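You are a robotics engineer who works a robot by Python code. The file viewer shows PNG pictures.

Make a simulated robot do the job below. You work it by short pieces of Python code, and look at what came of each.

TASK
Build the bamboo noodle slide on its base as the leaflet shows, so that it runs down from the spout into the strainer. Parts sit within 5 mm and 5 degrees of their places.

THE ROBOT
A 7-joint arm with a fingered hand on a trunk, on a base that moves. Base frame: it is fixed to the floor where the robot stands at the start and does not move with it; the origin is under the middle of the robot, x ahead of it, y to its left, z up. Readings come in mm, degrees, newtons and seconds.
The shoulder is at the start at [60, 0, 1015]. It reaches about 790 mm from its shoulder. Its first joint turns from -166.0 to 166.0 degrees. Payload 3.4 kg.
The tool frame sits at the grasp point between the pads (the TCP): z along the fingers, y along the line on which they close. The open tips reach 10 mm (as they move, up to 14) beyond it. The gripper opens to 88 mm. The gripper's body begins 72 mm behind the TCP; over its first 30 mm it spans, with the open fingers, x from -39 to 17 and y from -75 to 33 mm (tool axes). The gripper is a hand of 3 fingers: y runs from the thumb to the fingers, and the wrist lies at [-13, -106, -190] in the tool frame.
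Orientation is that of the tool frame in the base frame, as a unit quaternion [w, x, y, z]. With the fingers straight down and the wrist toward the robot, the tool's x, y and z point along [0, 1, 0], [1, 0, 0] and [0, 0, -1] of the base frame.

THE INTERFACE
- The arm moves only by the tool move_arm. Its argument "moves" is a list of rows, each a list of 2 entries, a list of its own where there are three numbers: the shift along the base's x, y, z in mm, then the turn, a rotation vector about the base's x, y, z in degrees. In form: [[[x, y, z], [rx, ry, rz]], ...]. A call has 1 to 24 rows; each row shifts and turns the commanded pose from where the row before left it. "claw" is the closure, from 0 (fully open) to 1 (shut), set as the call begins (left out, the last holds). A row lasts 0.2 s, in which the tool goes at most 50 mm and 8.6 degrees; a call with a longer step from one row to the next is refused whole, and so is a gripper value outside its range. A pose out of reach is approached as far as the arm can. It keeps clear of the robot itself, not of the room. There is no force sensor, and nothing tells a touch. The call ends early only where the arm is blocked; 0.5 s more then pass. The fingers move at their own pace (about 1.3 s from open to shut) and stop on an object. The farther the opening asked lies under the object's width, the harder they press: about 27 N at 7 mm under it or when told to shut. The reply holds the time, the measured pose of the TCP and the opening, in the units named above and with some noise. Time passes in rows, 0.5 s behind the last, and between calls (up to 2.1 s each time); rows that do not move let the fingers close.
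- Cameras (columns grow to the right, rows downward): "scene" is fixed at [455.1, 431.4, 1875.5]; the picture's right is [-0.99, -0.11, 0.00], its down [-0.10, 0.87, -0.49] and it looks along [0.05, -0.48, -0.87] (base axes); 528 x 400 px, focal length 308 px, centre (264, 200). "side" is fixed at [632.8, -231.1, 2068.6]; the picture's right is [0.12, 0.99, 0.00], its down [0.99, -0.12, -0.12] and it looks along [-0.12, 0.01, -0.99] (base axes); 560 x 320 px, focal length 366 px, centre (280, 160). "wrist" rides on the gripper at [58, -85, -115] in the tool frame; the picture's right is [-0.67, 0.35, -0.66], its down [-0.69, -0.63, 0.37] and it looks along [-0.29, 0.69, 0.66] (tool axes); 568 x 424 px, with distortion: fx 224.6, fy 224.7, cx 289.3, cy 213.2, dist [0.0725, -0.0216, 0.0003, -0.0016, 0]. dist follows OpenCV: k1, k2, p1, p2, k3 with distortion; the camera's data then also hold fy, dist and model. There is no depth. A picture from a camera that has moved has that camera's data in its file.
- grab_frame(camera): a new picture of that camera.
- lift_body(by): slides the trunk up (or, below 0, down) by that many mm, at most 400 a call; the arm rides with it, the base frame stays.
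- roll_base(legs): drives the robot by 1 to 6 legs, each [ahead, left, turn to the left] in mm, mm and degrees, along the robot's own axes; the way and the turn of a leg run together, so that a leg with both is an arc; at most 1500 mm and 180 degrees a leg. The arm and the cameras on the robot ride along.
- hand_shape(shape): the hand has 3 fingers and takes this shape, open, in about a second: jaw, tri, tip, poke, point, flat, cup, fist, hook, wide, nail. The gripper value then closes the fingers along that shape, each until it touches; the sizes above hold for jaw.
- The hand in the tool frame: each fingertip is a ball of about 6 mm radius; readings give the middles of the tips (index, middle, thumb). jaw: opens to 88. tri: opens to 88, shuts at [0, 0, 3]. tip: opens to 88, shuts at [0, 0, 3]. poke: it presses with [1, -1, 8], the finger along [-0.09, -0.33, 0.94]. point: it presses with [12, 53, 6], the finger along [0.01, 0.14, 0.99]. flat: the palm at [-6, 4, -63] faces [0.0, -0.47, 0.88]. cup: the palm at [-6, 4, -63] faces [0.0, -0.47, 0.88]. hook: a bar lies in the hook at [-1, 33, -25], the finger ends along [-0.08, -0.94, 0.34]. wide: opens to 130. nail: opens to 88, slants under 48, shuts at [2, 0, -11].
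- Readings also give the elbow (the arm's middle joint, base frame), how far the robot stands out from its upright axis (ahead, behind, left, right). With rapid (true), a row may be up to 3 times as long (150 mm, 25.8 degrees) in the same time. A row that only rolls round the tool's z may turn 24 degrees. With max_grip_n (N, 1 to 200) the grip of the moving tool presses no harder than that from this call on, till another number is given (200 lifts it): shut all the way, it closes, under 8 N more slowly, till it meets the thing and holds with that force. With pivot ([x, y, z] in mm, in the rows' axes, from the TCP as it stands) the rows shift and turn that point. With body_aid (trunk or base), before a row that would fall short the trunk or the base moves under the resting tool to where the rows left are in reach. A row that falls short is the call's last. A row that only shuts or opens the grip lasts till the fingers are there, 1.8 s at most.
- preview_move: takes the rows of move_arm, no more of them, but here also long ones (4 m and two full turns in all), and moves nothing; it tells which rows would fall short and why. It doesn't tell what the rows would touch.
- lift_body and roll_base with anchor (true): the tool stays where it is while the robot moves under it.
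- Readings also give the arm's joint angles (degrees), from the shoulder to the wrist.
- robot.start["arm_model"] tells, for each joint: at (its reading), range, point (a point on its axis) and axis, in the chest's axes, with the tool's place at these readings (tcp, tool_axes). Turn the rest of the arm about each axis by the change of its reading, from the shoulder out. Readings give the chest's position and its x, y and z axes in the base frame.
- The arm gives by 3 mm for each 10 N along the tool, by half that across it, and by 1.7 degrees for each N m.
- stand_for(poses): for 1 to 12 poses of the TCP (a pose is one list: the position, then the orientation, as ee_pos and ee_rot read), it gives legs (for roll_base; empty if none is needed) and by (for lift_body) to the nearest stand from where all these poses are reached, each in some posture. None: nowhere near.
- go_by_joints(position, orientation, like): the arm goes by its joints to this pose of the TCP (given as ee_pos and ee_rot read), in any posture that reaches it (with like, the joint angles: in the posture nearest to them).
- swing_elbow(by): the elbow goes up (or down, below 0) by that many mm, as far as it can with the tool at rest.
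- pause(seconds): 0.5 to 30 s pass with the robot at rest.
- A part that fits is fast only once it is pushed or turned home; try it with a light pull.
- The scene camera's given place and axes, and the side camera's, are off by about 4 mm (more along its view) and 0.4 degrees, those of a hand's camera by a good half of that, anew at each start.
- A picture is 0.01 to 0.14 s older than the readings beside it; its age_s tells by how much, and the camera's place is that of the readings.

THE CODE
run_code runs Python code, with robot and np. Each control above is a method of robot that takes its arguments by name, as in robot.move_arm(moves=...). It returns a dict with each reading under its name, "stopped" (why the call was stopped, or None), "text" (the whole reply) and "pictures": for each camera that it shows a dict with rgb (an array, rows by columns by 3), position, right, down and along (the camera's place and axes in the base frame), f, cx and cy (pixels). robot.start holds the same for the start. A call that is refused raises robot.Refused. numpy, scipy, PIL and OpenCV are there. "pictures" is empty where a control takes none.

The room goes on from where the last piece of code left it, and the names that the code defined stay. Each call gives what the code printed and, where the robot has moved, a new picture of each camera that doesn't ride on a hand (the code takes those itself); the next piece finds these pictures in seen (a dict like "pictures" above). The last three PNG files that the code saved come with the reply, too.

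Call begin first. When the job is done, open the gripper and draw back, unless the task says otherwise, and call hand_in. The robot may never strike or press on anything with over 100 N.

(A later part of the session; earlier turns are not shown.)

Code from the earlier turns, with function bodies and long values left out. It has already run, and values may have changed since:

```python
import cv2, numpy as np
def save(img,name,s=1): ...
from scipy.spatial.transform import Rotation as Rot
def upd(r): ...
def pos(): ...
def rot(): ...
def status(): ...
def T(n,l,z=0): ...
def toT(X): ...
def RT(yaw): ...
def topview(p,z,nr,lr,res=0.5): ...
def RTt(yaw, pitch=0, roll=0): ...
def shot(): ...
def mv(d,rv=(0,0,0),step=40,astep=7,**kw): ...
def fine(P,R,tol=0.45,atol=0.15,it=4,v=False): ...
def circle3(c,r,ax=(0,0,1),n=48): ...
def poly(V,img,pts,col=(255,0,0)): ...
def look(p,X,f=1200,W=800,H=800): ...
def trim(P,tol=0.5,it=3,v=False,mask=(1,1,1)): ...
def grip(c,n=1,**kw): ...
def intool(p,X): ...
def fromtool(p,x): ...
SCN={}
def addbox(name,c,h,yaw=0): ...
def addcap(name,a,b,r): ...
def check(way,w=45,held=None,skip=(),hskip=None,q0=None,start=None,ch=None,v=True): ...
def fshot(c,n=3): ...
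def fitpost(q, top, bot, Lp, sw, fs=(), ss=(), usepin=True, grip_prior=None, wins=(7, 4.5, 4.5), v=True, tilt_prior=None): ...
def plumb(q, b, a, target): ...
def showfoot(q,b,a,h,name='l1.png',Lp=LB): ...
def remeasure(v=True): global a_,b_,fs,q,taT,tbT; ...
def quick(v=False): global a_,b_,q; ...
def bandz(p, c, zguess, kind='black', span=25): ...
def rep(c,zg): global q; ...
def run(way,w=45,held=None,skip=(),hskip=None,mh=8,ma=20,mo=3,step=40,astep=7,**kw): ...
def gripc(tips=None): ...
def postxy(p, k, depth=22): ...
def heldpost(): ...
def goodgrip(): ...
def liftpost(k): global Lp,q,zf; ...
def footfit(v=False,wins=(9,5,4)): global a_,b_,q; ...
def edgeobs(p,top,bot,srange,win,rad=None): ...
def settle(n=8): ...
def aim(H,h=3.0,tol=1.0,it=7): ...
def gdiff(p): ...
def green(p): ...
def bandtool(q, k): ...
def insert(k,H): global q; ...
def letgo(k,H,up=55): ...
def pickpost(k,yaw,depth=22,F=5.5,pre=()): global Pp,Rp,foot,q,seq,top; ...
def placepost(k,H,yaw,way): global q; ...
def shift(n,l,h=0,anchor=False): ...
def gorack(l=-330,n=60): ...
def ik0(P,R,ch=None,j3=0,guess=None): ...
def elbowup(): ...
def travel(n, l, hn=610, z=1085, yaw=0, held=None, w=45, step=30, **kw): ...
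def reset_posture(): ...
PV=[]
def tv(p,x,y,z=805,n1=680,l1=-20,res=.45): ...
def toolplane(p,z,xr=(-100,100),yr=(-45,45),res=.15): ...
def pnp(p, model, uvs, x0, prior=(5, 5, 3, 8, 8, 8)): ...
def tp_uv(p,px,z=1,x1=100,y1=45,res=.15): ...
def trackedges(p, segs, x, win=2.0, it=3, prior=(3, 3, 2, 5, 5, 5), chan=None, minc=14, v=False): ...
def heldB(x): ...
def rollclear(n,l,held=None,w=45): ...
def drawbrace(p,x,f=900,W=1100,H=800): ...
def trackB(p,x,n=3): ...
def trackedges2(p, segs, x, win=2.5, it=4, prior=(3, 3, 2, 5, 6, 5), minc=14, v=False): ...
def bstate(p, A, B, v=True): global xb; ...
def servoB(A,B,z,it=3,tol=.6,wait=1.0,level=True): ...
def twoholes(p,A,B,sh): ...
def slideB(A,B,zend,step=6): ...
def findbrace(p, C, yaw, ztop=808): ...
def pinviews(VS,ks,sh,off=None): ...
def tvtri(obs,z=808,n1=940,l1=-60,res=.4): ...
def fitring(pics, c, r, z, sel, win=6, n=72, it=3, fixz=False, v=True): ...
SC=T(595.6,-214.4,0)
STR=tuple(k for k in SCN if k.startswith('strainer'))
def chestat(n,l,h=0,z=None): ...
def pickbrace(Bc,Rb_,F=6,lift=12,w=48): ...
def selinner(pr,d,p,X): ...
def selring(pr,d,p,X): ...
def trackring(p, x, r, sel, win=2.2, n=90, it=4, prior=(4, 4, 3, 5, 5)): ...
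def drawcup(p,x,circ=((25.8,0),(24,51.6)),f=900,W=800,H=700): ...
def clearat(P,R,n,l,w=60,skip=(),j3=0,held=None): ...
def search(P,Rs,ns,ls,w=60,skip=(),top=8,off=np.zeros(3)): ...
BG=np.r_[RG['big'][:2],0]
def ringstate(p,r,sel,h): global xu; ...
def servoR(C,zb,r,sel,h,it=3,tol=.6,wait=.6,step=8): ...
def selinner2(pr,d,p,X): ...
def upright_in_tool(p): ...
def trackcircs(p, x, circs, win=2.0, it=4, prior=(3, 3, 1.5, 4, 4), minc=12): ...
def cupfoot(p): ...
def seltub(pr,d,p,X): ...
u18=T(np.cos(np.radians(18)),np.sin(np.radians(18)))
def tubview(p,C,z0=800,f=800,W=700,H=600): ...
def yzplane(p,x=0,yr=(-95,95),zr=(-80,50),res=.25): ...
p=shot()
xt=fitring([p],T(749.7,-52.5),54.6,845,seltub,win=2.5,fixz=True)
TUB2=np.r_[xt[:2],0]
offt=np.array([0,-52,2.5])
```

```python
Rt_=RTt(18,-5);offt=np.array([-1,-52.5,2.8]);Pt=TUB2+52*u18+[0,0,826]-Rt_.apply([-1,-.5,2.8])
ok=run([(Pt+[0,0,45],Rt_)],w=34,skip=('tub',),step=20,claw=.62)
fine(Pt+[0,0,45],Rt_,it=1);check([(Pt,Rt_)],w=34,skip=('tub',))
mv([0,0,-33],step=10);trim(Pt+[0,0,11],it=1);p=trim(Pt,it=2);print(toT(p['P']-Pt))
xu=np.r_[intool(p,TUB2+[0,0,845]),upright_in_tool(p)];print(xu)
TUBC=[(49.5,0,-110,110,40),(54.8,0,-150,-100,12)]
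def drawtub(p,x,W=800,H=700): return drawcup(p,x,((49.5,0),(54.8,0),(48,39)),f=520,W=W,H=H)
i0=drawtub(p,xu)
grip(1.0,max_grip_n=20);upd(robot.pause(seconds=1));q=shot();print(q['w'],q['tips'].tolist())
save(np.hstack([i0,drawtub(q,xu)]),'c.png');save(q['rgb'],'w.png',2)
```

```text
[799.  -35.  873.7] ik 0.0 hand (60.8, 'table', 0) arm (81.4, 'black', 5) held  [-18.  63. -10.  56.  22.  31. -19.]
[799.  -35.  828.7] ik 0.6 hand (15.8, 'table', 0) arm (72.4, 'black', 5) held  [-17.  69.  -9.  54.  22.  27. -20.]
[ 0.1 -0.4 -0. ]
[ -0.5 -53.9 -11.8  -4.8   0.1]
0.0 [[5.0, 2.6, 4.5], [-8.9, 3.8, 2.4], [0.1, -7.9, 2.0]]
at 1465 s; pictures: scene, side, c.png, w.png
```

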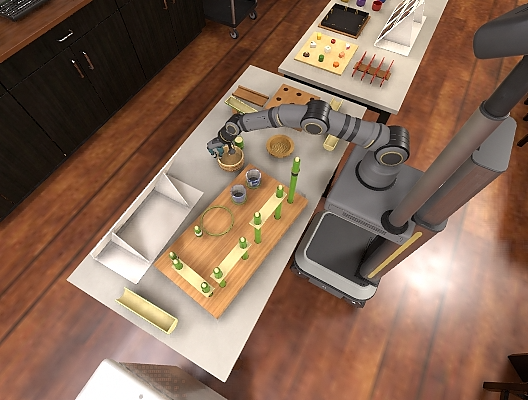

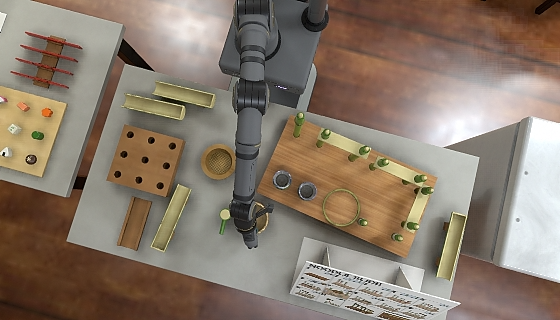

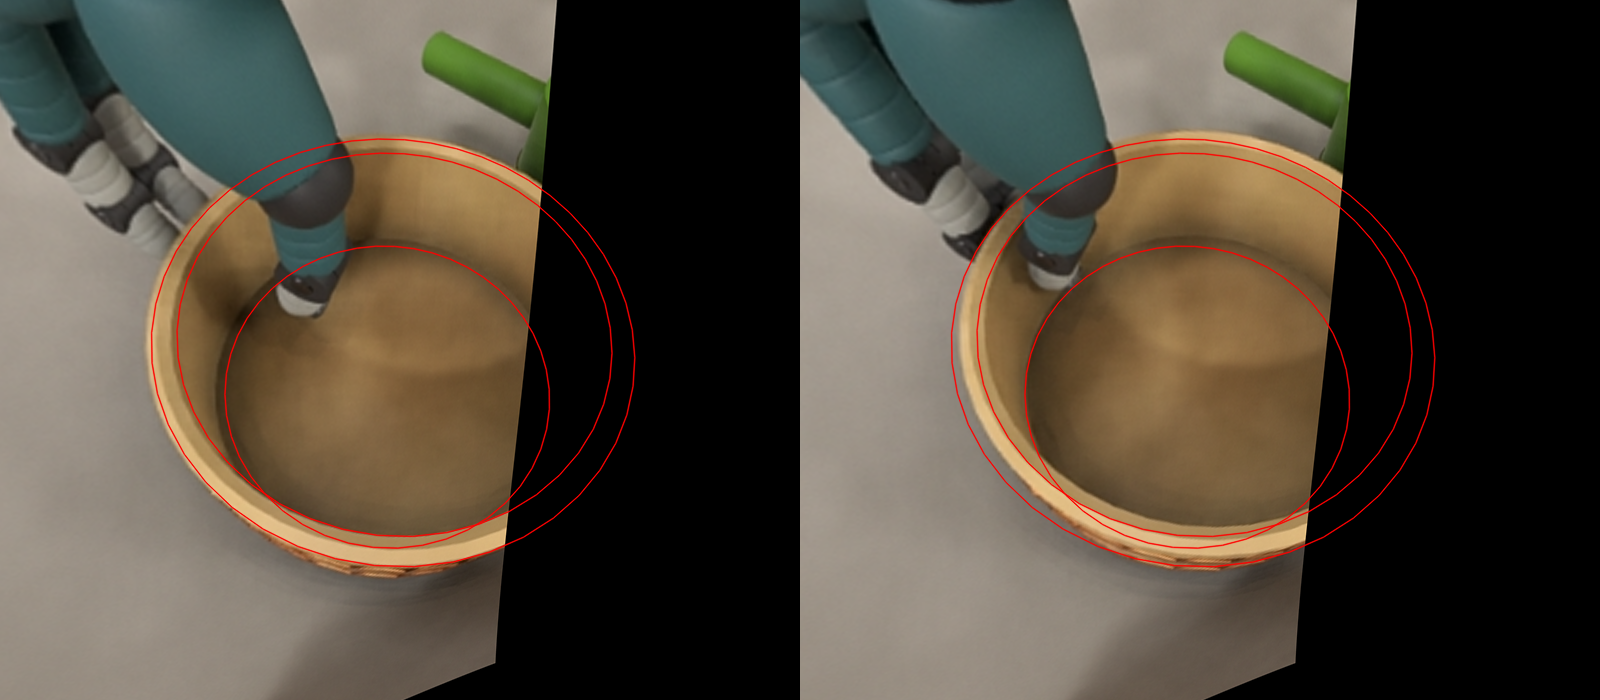

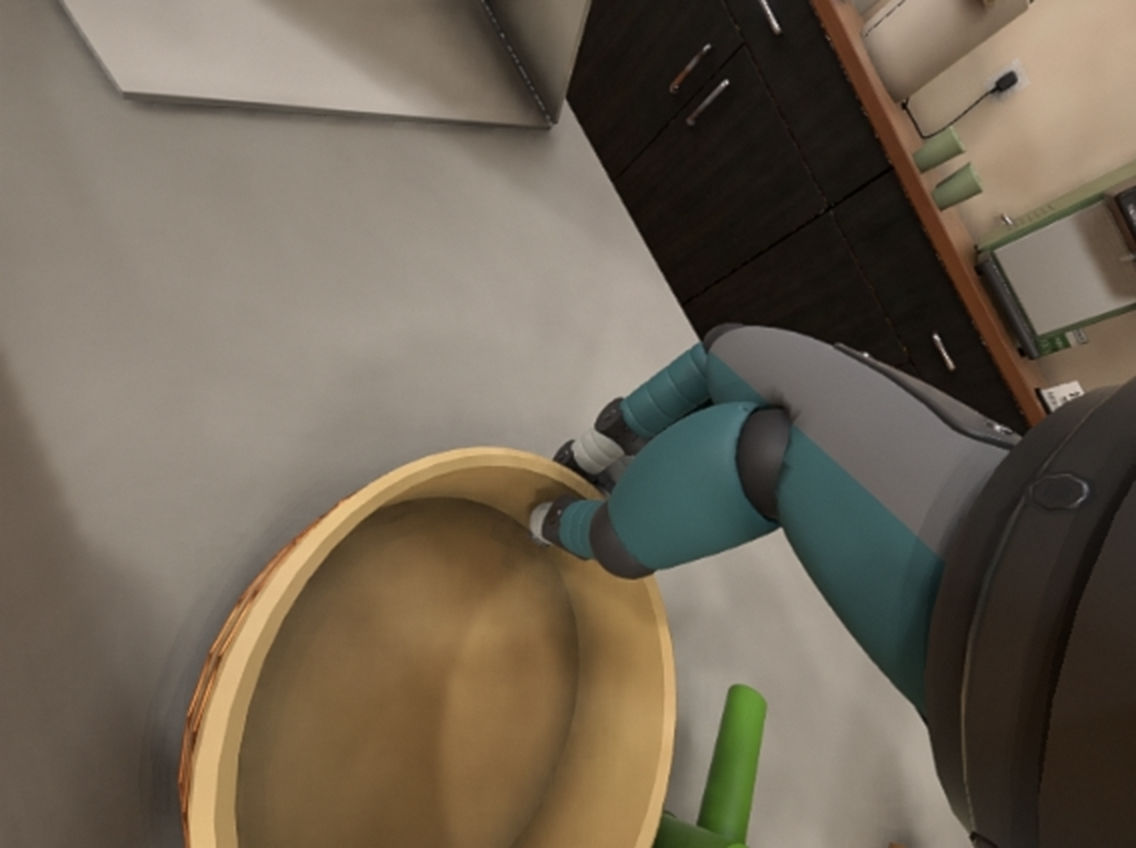

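```python
def arcs(p,x,r,z,ang,win=2.5,it=5,prior=(3,3,2,6,6),minc=15):
    # like trackcircs but with angles in the tool frame
    cam=intool(p,p['position']);ac=np.degrees(np.arctan2(cam[1]-x[1],cam[0]-x[0]))
    return trackcircs(p,x,[(r_,z_,a0-ac,a1-ac,n) for r_,z_,a0,a1,n in ang],win=win,it=it,prior=prior,minc=minc)
TA=[(54.8,0,-25,75,40),(54.8,0,130,185,20)]
xq=np.array([-3,-55,-12,-4.8,0]);xq,n,e=arcs(q,xq,0,0,TA,win=4);xq,n,e=arcs(q,xq,0,0,TA);print(xq,n,e);i0=drawtub(q,xq)
x=xq
for i in range(3):
    mv([0,0,4],step=2);upd(robot.pause(seconds=.5));q=shot();x,n,e=arcs(q,x,0,0,TA,win=4);x,n,e=arcs(q,x,0,0,TA);print(x,n,e,q['tips'].tolist())
save(np.hstack([i0,drawtub(q,x)]),'c.png')
```

```text
[ -2.5 -57.2 -15.4  -5.3   2. ] 58 0.18
[ -2.4 -57.  -15.3  -5.2   1.8] 59 0.19 [[5.0, 2.6, 4.5], [-8.9, 3.8, 2.4], [0.1, -7.9, 2.0]]
[ -1.6 -56.9 -15.4  -5.2   1.7] 60 0.2 [[5.0, 2.6, 4.5], [-10.2, 3.7, 2.0], [0.1, -7.9, 2.0]]
[ -1.  -55.3 -13.8  -4.6  -0.1] 59 0.18 [[5.0, 2.6, 4.5], [-10.2, 3.7, 2.0], [0.1, -7.9, 2.0]]
at 1469 s; pictures: scene, side, c.png
```

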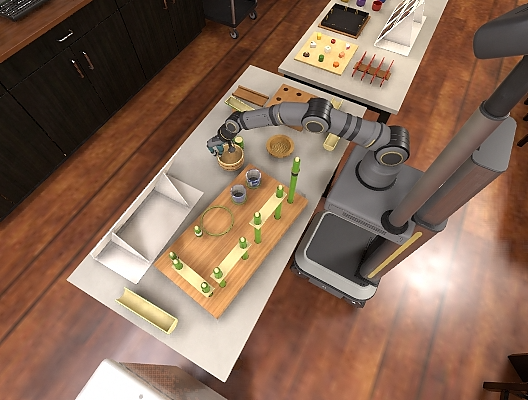

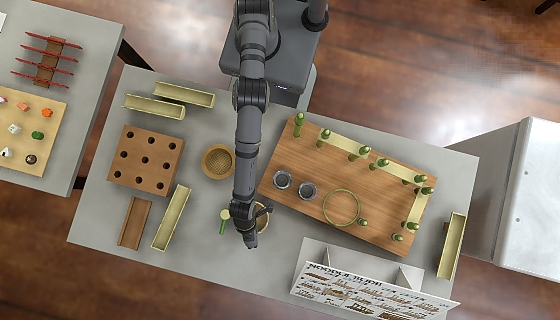

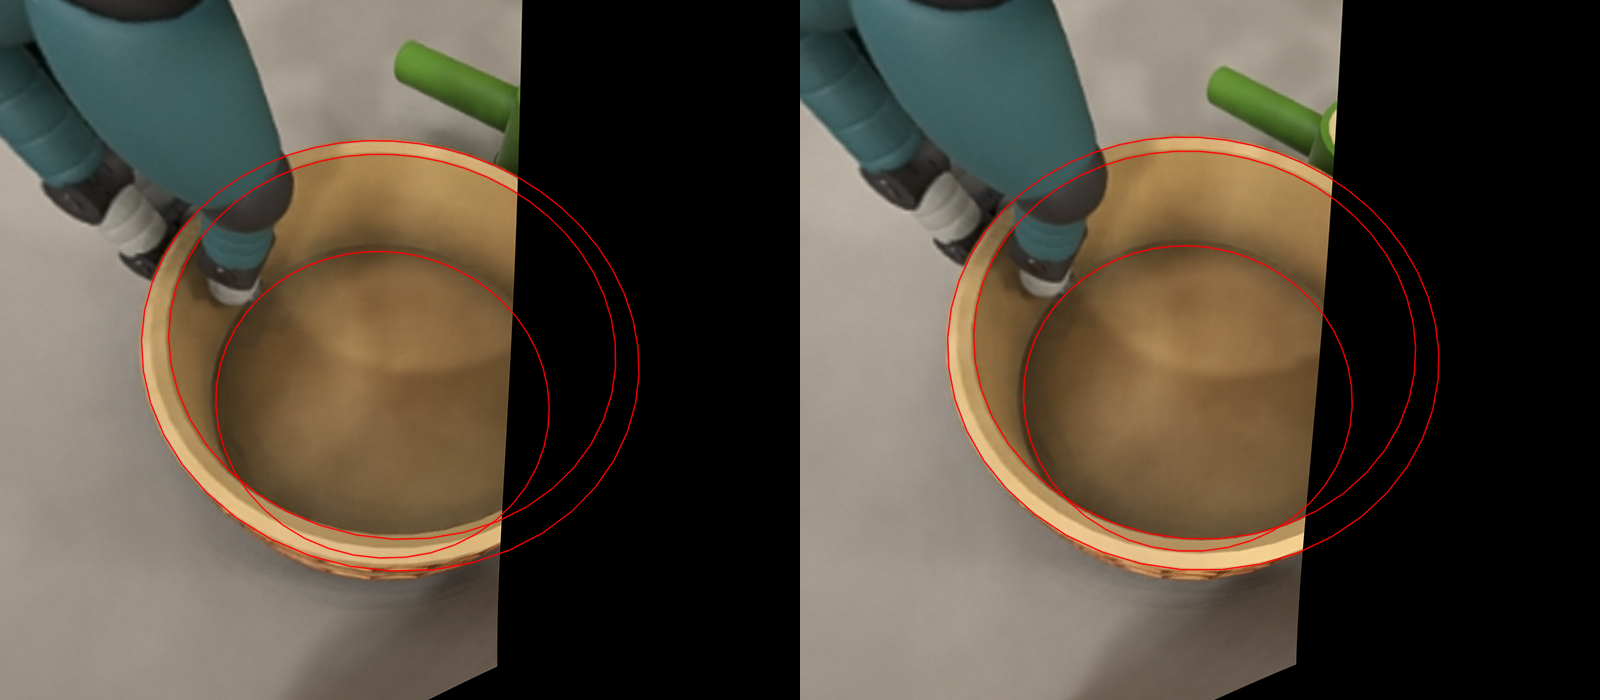

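```python
xu=np.array([-1.5,-55.2,-13,-4.7,0.3]);del SCN['tub']
def heldT(x,r=47,zs=(6,36),rr=9):
    Rr=Rot.from_rotvec([x[3],x[4],0],degrees=True);pts=np.vstack([circle3([0,0,z],r,n=20) for z in zs]);return np.c_[x[:3]+Rr.apply(pts),np.full(len(pts),rr)]
HT=heldT(xu);p0=toT(pos())
ok=run([(T(p0[0],p0[1],930),rot())],w=8,held=HT,mh=2,mo=2,step=12)
Rt2=RTt(20,-4.7)
ok=ok and run([(T(715,-20,1060),Rt2)],w=8,held=HT,step=20)
q=shot();print(arcs(q,xu,0,0,TA),q['tips'].tolist())
m=rollclear(130,20,HT,8);print(m)
if ok and m[0]>20:
    shift(130,20);elbowup()
    Ph=BG+[0,0,881]-Rt2.apply(xu[:3])
    o=check([(Ph+[0,0,70],Rt2),(Ph,Rt2)],w=34,held=HT,hskip=('board',),skip=('board',))
```

```text
[797.9 -34.7 930. ] ik 0.3 hand (46.3, 'table', 4) arm (79.6, 'black', 5) held (16.7, 'spout', 26) [-18.  56. -11.  57.  20.  36. -17.]
[ 715.  -20. 1060.] ik 0.4 hand (119.0, 'spout', 4) arm (103.9, 'black', 5) held (70.7, 'spout', 25) [-29.  28. -17.  80.  17.  42. -15.]
(array([ -2.6, -61. , -18.4,  -6.1,   8.1]), 53, 0.24) [[5.0, 2.6, 4.5], [-8.2, 4.4, 2.9], [0.1, -7.9, 2.0]]
(67.1, 'leaflet', 11)
baseT [129.5  21.8  -1. ] hand [ 713.4  180.3 1059.4] [-27.6, 28.8, -16.5, 78.6, 16.1, 42.2, -14.5]
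elbow [-27.5, 28.8, -16.5, 78.6, 16.2, 42.2, -14.6]
[689.8 243.2 933.5] ik 0.4 hand (51.1, 'whB', 0) arm (91.4, 'blueB', 11) held (19.5, 'whB', 36) [-35.  38. -15.  89.  17.  22.  -8.]
[689.8 243.2 863.5] ik 0.4 hand (39.5, 'whB', 18) arm (52.0, 'blueB', 10) held (12.4, 'whB', 36) [-32.  46. -11.  89.  19.  14. -11.]
at 1475 s; pictures: scene, side
```

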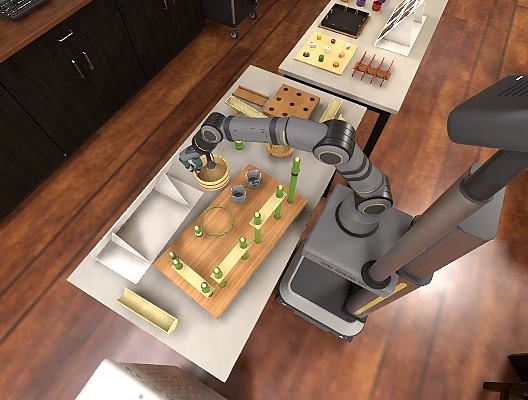

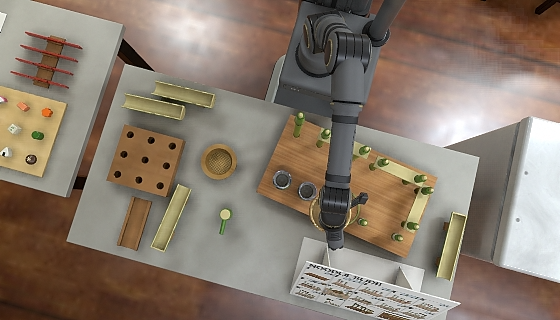

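```python
ok=run([(Ph+[0,0,85],Rt2)],w=8,held=HT,step=15);upd(robot.pause(seconds=1))
q=shot();x,n,e=arcs(q,xu,0,0,TA,win=4);x,n,e=arcs(q,x,0,0,TA);print(x,n,e,q['tips'].tolist())
save(np.hstack([drawtub(q,xu),drawtub(q,x)]),'c.png')
s=fshot('scene');V=look({k:v for k,v in s.items() if k!='Rt'},fromtool(q,xu[:3]),f=5000,W=600,H=600);img=np.ascontiguousarray(V['rgb'])
Rr=Rot.from_rotvec([xu[3],xu[4],0],degrees=True)
for r_,z_ in ((54.8,0),(53,45)): poly(V,img,fromtool(q,xu[:3]+Rr.apply(circle3([0,0,z_],r_))))
save(img,'s.png')
```

```text
[689.8 243.2 948.5] ik 0.4 hand (57.3, 'whB', 0) arm (100.8, 'blueB', 11) held (29.4, 'whB', 36) [-36.  36. -16.  88.  16.  24.  -8.]
[ -1.9 -57.8 -16.9  -4.9   2.5] 57 0.23 [[4.5, 3.3, 3.5], [-10.5, 3.7, 2.2], [0.1, -7.9, 2.0]]
at 1479 s; pictures: scene, side, c.png, s.png
```

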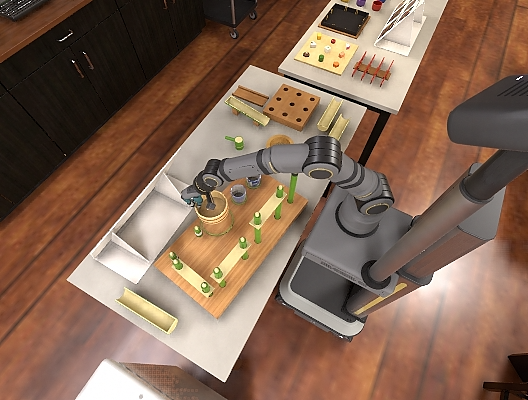

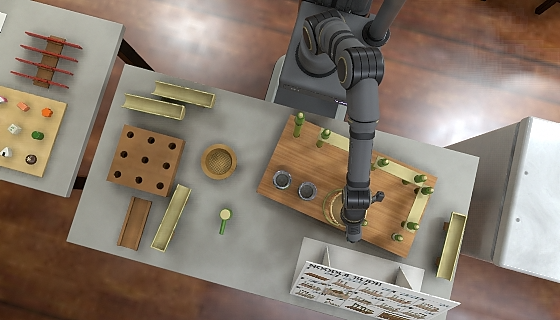

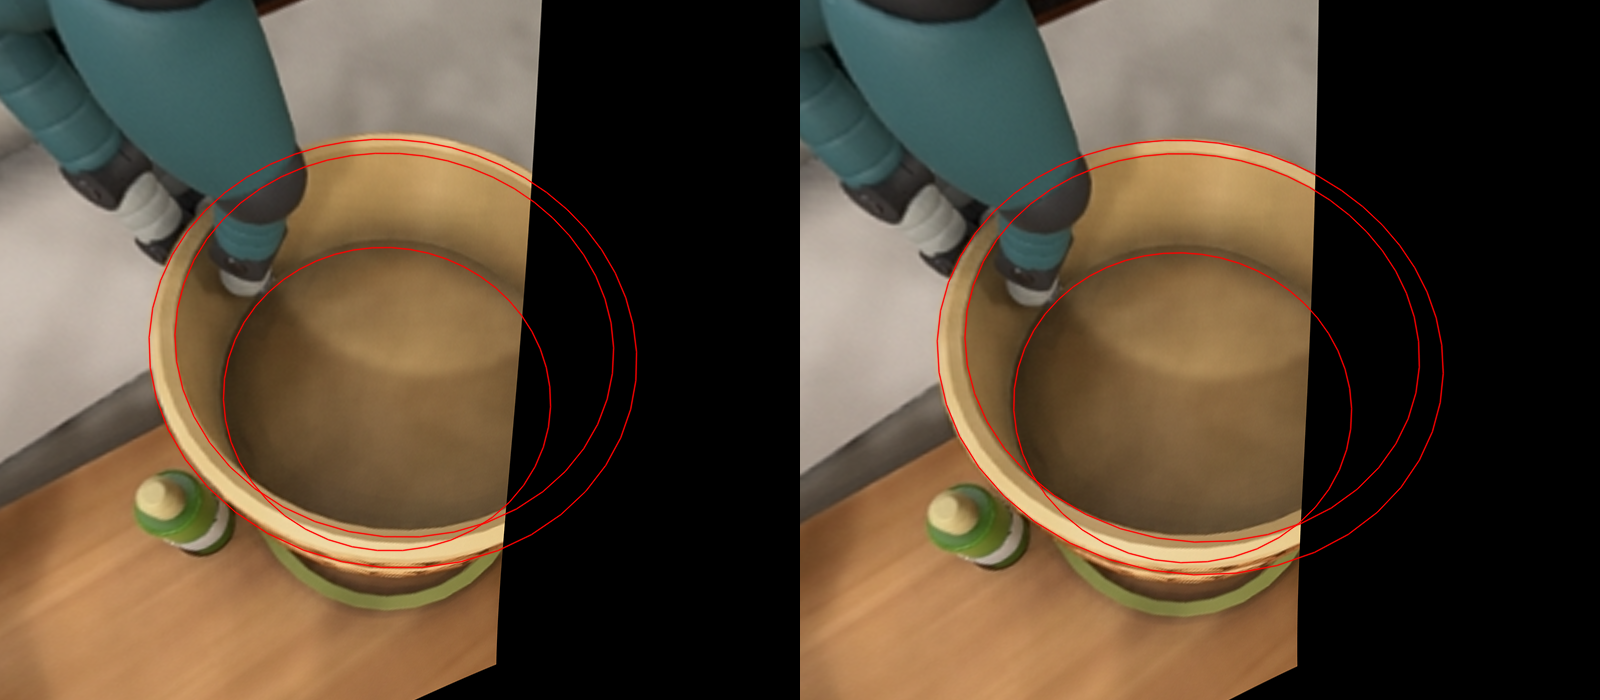

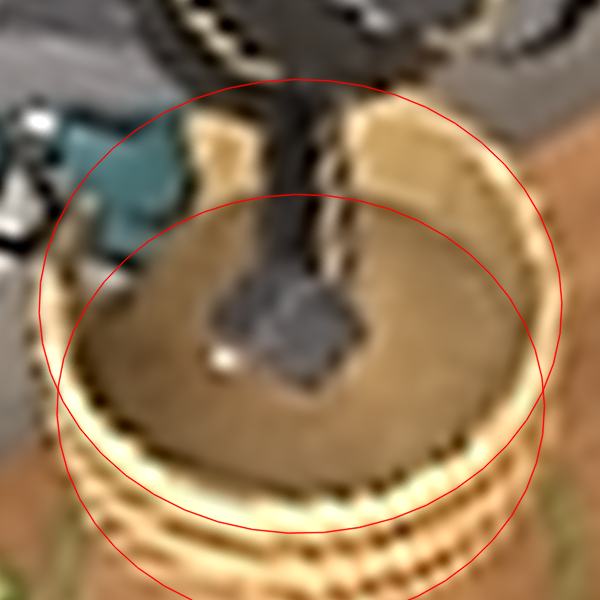

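```python
TA=[(55.4,0,-25,75,40),(55.4,0,130,185,20)]
xu0=np.array([-2.5,-55.2,-12.5,-4.7,0.3])
def tubfoot(p):
    x,n,e=arcs(p,xu0,0,0,TA,win=3.5,prior=(2,1,.7,1.5,1.5));Rr=Rot.from_rotvec([x[3],x[4],0],degrees=True)
    b=fromtool(p,x[:3]+Rr.apply([0,0,45]));t=fromtool(p,x[:3]);print(x,n,e,'foot',toT(b-BG),'top',toT(t-BG),round(p['P'][2],1));return b,x
b,x=tubfoot(q);print(fitring([q],BG,62.4,840,selring,win=3,fixz=True))
for zb in (870,848,847):
    mv(BG+[0,0,zb]-b,step=10);upd(robot.pause(seconds=.6));q=shot();b,x=tubfoot(q)
def drawtubring(q,x):
    V=look(q,BG+[0,0,850],f=620,W=900,H=800);img=np.ascontiguousarray(V['rgb']);Rr=Rot.from_rotvec([x[3],x[4],0],degrees=True)
    for r_,z_ in ((55.4,0),(53.2,45)): poly(V,img,fromtool(q,x[:3]+Rr.apply(circle3([0,0,z_],r_))))
    poly(V,img,circle3(BG+[0,0,840],62.4),(0,255,255));return img
save(drawtubring(q,x),'c.png')
s=fshot('scene');V=look(s,BG+[0,0,860],f=4000,W=600,H=600);img=np.ascontiguousarray(V['rgb']);poly(V,img,circle3(BG+[0,0,840],62.4),(0,255,255));poly(V,img,circle3(BG+[0,0,892],55.4));save(img,'s.png')
```

```text
[ -2.7 -56.2 -12.4  -5.4  -1. ] 56 0.34 foot [  1.   -0.2 921.2] top [  0.3   0.5 966.2] 949.1
ring [638.3 221.2 840. ] r 62.74 20 med err 0.06
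[674.7 -34.  840.   62.7]
[ -2.7 -57.3 -15.5  -4.9   2. ] 57 0.17 foot [ -0.7   0.3 873.3] top [ -0.3  -1.1 918.3] 898.0
[ -2.8 -56.8 -14.8  -5.2   1.4] 57 0.17 foot [  2.2  -0.5 847.7] top [  2.3  -1.6 892.7] 873.1
[ -2.8 -57.  -15.2  -5.2   1.7] 58 0.13 foot [ -1.3   0.1 847.5] top [ -1.1  -1.2 892.5] 872.6
at 1484 s; pictures: scene, side, c.png, s.png
```

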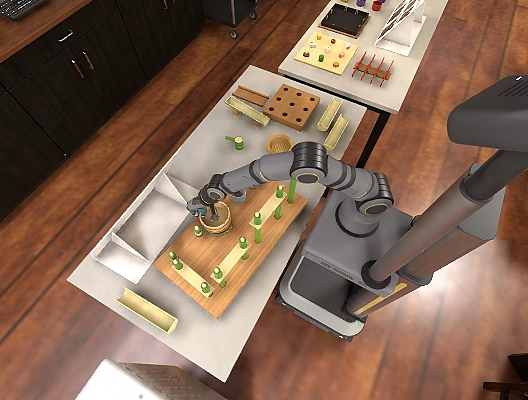

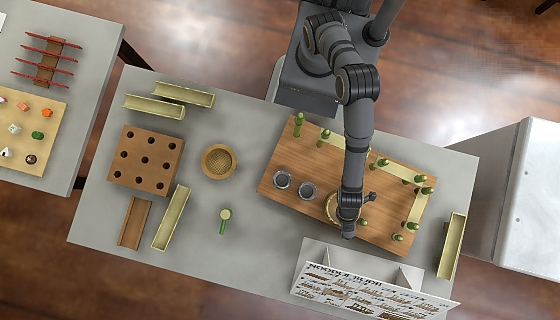

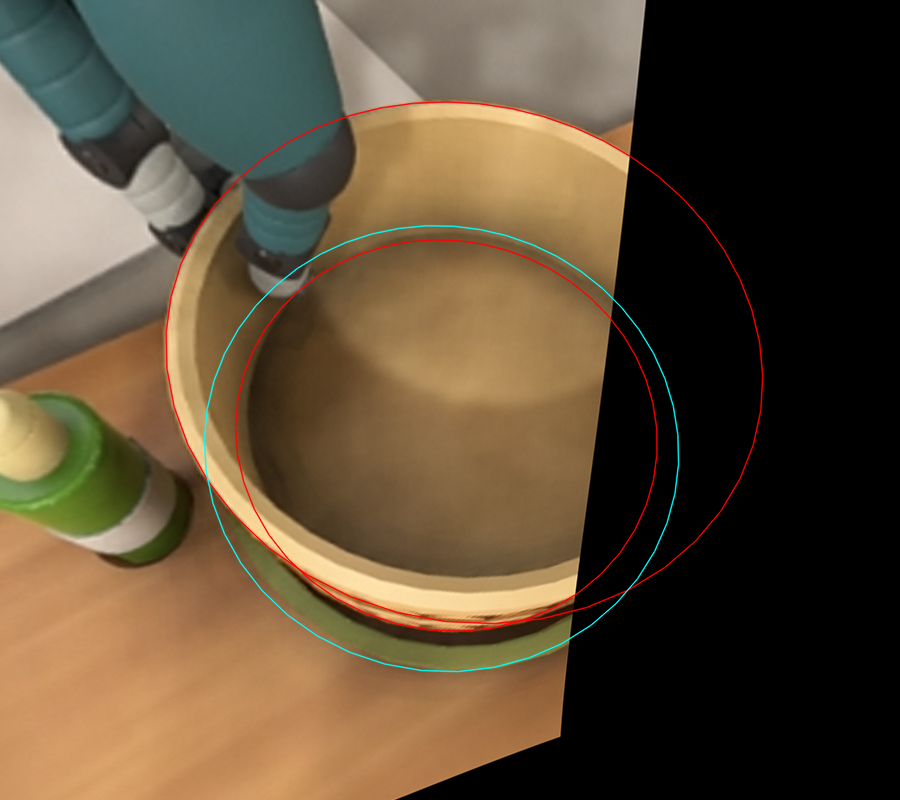

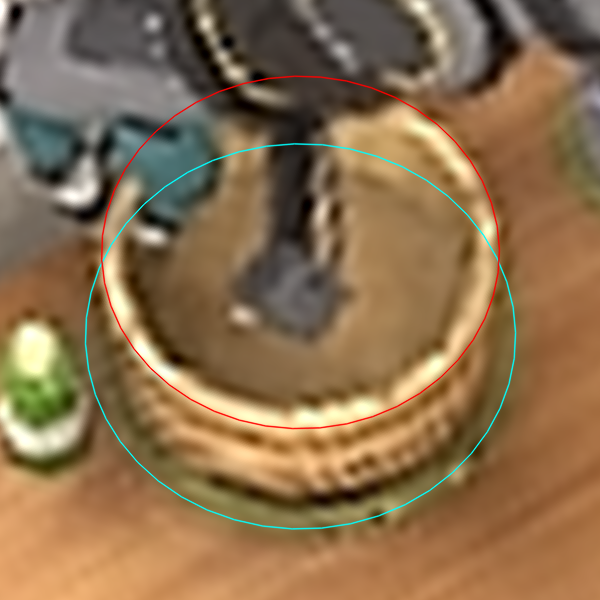

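```python
for zt in (868.5,866,864.5):
    p=shot();mv([0,0,zt-p['P'][2]],step=2);q=shot();b,x=tubfoot(q)
q=shot()
if q['P'][2]>865.2: mv([0,0,-1.0]);q=shot();b,x=tubfoot(q)
save(drawtubring(q,x),'c.png')
```

```text
[ -2.9 -56.7 -14.9  -4.9   1.5] 59 0.14 foot [ -1.8   0.1 843.1] top [ -1.4  -0.9 888.1] 868.5
[ -2.8 -57.  -15.   -5.3   1.6] 57 0.16 foot [ -1.8  -0.1 840.1] top [ -1.7  -1.2 885.1] 865.3
[ -2.3 -58.6 -16.   -6.2   2.2] 59 0.25 foot [ -3.6   0.3 841. ] top [ -4.   -1.6 885.9] 865.0
at 1486 s; pictures: scene, side, c.png
```

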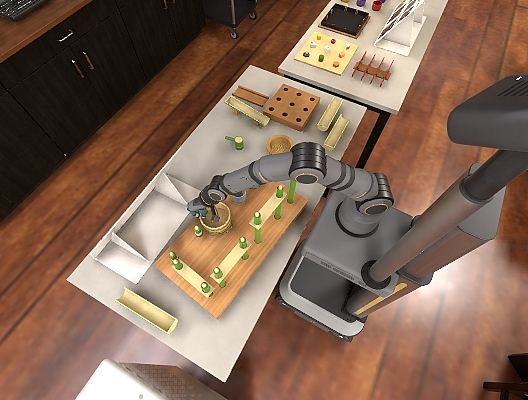

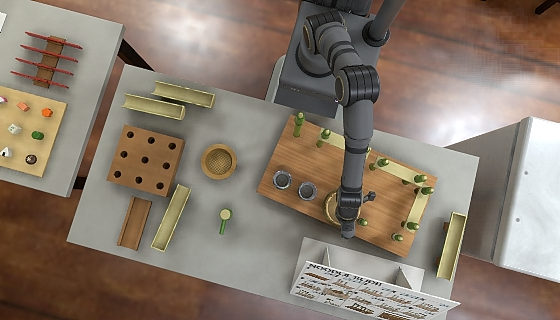

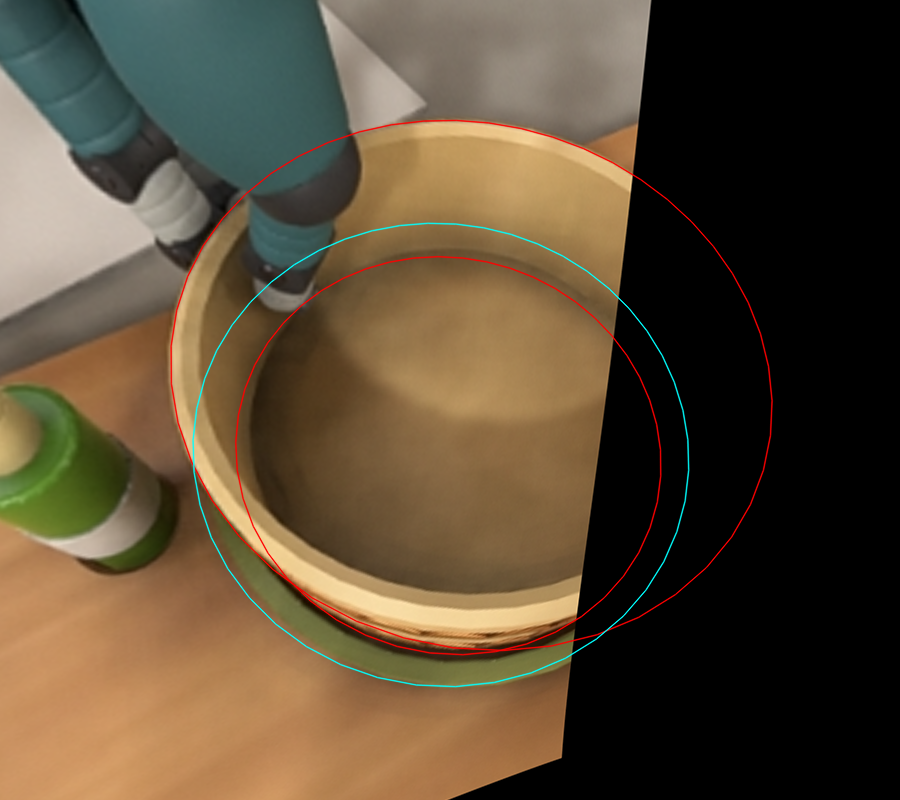

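```python
mv([0,0,-0.8]);grip(0.68);upd(robot.pause(seconds=.5));status()
ok=run([(pos()+[0,0,60],rot())],w=30,step=12,mh=3);TV=[shot()]
addbox('tubP',BG+[0,0,858.5],[50,50,22.5],0)
for n_,l_,z_,yw_ in [(690,180,990,15),(640,150,1030,30)]:
    if ok and run([(T(n_,l_,z_),RT(yw_))],w=30,step=25):
        upd(robot.pause(seconds=.5));TV.append(shot())
ims=[]
for q_ in TV:
    V=look(q_,BG+[0,0,860],f=3.4*np.linalg.norm(q_['position']-BG-[0,0,860]),W=520,H=520);img=np.ascontiguousarray(V['rgb'])
    for r_,z_ in ((55,881),(49.5,881)): poly(V,img,circle3(BG+[0,0,z_],r_))
    ims.append(img)
save(np.hstack(ims),'c.png')
```

```text
t 1489.0 pos [729.7, -33.6, 864.6] rot [-0.03, 0.719, 0.693, -0.03] w 26.8 j [-32.0, 46.5, -10.2, 88.4, 16.8, 14.1, -8.9] elbow [393.7, -26.5, 1255.0] base [128.1, -28.4, -23.0] trunk [-573.0, 17.0]
[689.2 242.2 924.6] ik 0.3 hand (30.8, 'board', 0) arm (60.4, 'blueB', 10) held  [-34.  39. -13.  89.  15.  21.  -7.]
[690. 180. 990.] ik 0.3 hand (44.2, 'tubP', 0) arm (91.2, 'blueB', 11) held  [-31.  25. -16.  99.  15.  20. -10.]
[ 640.  150. 1030.] ik 0.0 hand (91.6, 'blueB', 30) arm (107.5, 'black', 11) held  [-12.  11.  -1. 109.  27.  27. -41.]
at 1495 s; pictures: scene, side, c.png
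```

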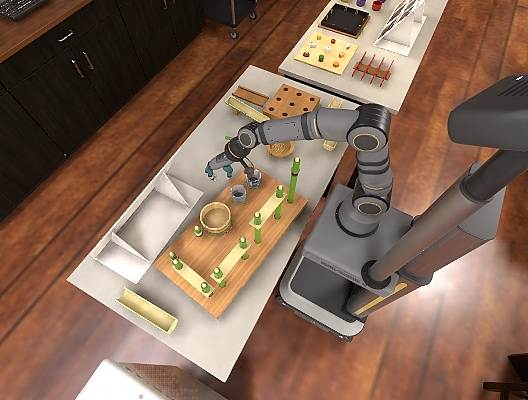

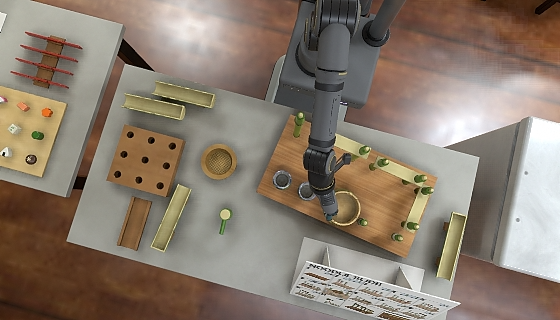

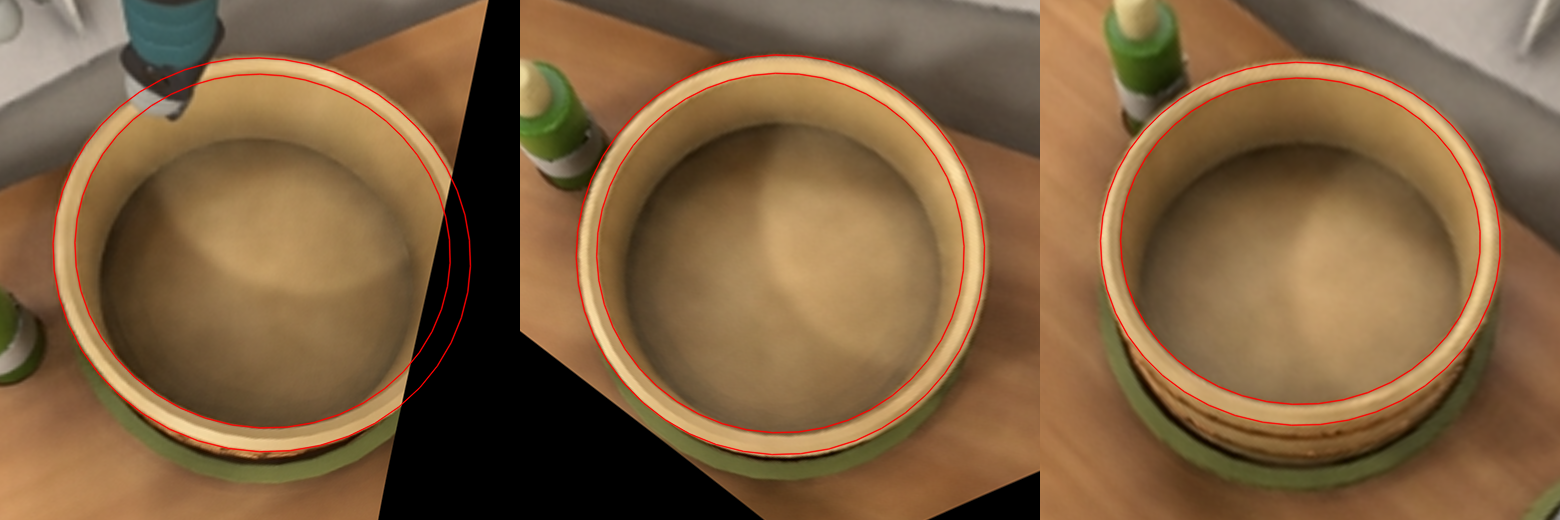

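```python
ok=run([(T(690,40,1080),RT(5))],w=30,step=30);elbowup()
m=rollclear(110,-240,None,30);print(m)
if ok and m[0]>20:
    shift(110,-240);m=rollclear(0,-260,None,30);print(m)
    if m[0]>20: shift(0,-260)
SV=[]
for n_,l_,z_,yw_ in [(630,-260,980,10),(560,-250,900,10),(480,-215,850,15)]:
    if run([(T(n_,l_,z_),RT(yw_))],w=30,step=30):
        upd(robot.pause(seconds=.5));SV.append(shot())
ims=[]
for q_ in SV:
    V=look(q_,SC+[0,0,818],f=3.6*np.linalg.norm(q_['position']-SC-[0,0,818]),W=520,H=520);img=np.ascontiguousarray(V['rgb'])
    for r_,z_ in ((60.5,830),(45.4,830),(60.5,823.5),(37,803)): poly(V,img,circle3(SC+[0,0,z_],r_))
    ims.append(img)
save(np.hstack(ims),'c.png');save(look(SV[-1],SC+[0,0,818],f=1600,W=1100,H=700)['rgb'],'s.png');status()
```

```text
[ 690.   40. 1080.] ik 0.4 hand (110.2, 'blueB', 30) arm (109.4, 'black', 11) held  [-13.  13. -14.  97.  12.  33. -13.]
elbow [-12.1, 13.6, -13.4, 96.9, 11.9, 33.6, -13.7]
(119.4, 'leaflet', 8)
baseT [ 108.5 -242.1   -0.7] hand [ 671.5 -223.1 1081.7] [-12.1, 13.6, -13.4, 96.9, 11.9, 33.6, -13.7]
(193.4, 'black', 30)
baseT [  -2.3 -257.6   -0.9] hand [ 562.2 -241.  1081.2] [-12.1, 13.5, -13.4, 96.9, 11.9, 33.5, -13.7]
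[ 630. -260.  980.] ik 0.5 hand (139.1, 'strainerb3', 0) arm (254.1, 'black', 11) held  [ -0.  35.  -4.  84.  25.  26. -32.]
[ 560. -250.  900.] ik 0.6 hand (59.0, 'strainer2', 0) arm (180.0, 'trA', 12) held  [ 12.  32.  11. 107.  31.   6. -45.]
[ 480. -215.  850.] ik 0.0 hand (24.8, 'strainerb5', 4) arm (131.6, 'trA', 12) held  [ 30.  35.  34. 126.  23. -13. -48.]
t 1507.4 pos [364.2, -381.6, 853.6] rot [-0.002, 0.748, 0.664, -0.001] w 26.8 j [30.5, 34.7, 33.5, 125.6, 22.8, -11.3, -47.3] elbow [77.4, -390.7, 1298.2] base [-98.5, -238.0, -22.9] trunk [-573.0, 17.0]
at 1507 s; pictures: scene, side, c.png, s.png
```

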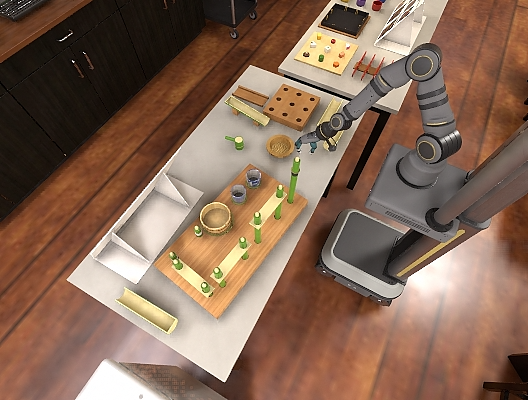

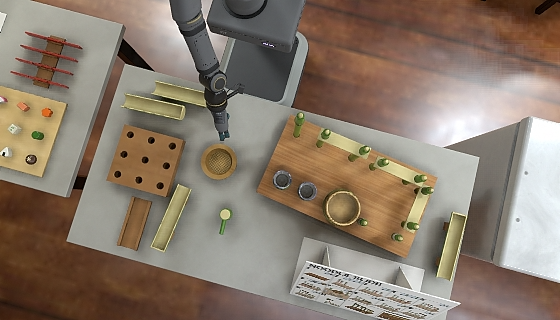

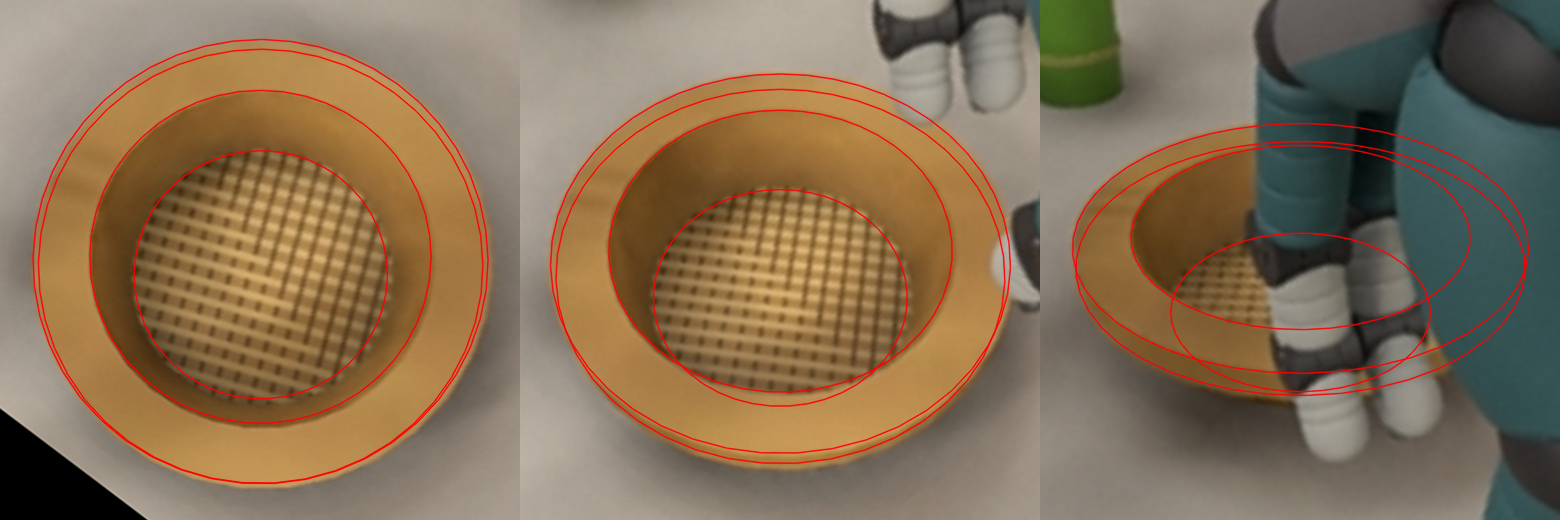

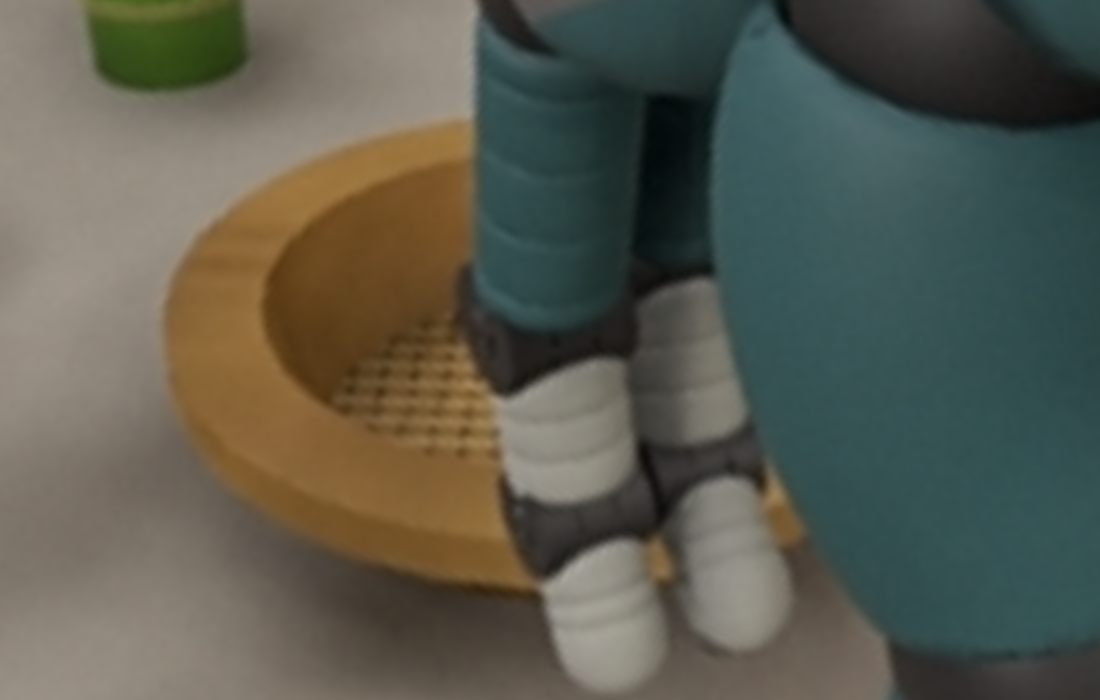

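```python
def selstr(pr,d,p,X):
    if (X-p['position'])[:2]@d[:2]<0: return None
    return seltub(pr,d,p,X)
xs=fitring(SV[:2]+[PV[0],PV[2]],SC,60.5,830,selstr,win=2.5)
SC=np.r_[xs[:2],0] if abs(xs[3]-60.7)<1 and abs(xs[2]-830)<1.5 else SC
Rs_=RTt(18,-3);Ps=SC+53*u18+[0,0,826.6]-Rs_.apply([-1,-.8,2.8])
ok=run([(pos()+[0,0,70],rot()),(Ps+[0,0,75],Rs_)],w=34,step=25,claw=.6);elbowup()
ok=ok and run([(Ps+[0,0,35],Rs_)],w=34,step=20)
fine(Ps+[0,0,35],Rs_,it=1);check([(Ps,Rs_)],w=36,skip=STR)
mv([0,0,-23],step=10);trim(Ps+[0,0,11],it=1);p=trim(Ps,it=2);print(toT(p['P']-Ps),p['tips'].tolist())
xu=np.r_[intool(p,SC+[0,0,830]),upright_in_tool(p)];print(xu)
sc_=((45.6,0),(60.7,0),(37.5,26))
i0=drawcup(p,xu,sc_,f=520)
grip(1.0,max_grip_n=12);upd(robot.pause(seconds=1));q=shot();print(q['w'],q['tips'].tolist())
save(np.hstack([i0,drawcup(q,xu,sc_,f=520)]),'c.png');status()
```

```text
ring [ 594.8 -214.7  830.9] r 60.55 61 med err 0.07
[ 480.6 -217.4  923.6] ik 0.6 hand (40.3, 'strainerb5', 4) arm (151.5, 'trA', 12) held  [ 27.  18.  31. 127.  28.   2. -45.]
[ 645.8 -197.1  904.4] ik 0.0 hand (63.9, 'strainer2', 4) arm (200.1, 'trA', 12) held  [ -3.  49.   1.  75.  20.  24. -32.]
[ 645.8 -197.1  864.4] ik 0.4 hand (25.6, 'strainerb5', 14) arm (177.5, 'strainer3', 12) held  [ -3.  54.   1.  74.  23.  20. -35.]
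[ 645.8 -197.1  829.4] ik 0.4 hand (17.1, 'table', 0) arm (142.5, 'strainer4', 12) held  [ -1.  59.   3.  73.  23.  17. -37.]
[-0.6 -0.1 -0.7] [[4.6, 21.9, 4.2], [-8.9, 22.9, 3.1], [0.1, -25.1, 3.7]]
[ -1.2 -53.3   1.4  -2.9  -0. ]
8.1 [[6.2, 8.9, 4.1], [-10.0, 11.7, 3.1], [0.4, -13.6, 3.1]]
t 1518.0 pos [524.7, -424.2, 828.7] rot [-0.019, 0.732, 0.681, -0.017] w 8.1 j [-1.1, 59.1, 3.4, 72.5, 22.9, 16.8, -36.9] elbow [186.3, -353.3, 1207.0] base [-98.5, -238.0, -22.9] trunk [-573.0, 17.0]
at 1518 s; pictures: scene, side, c.png
```

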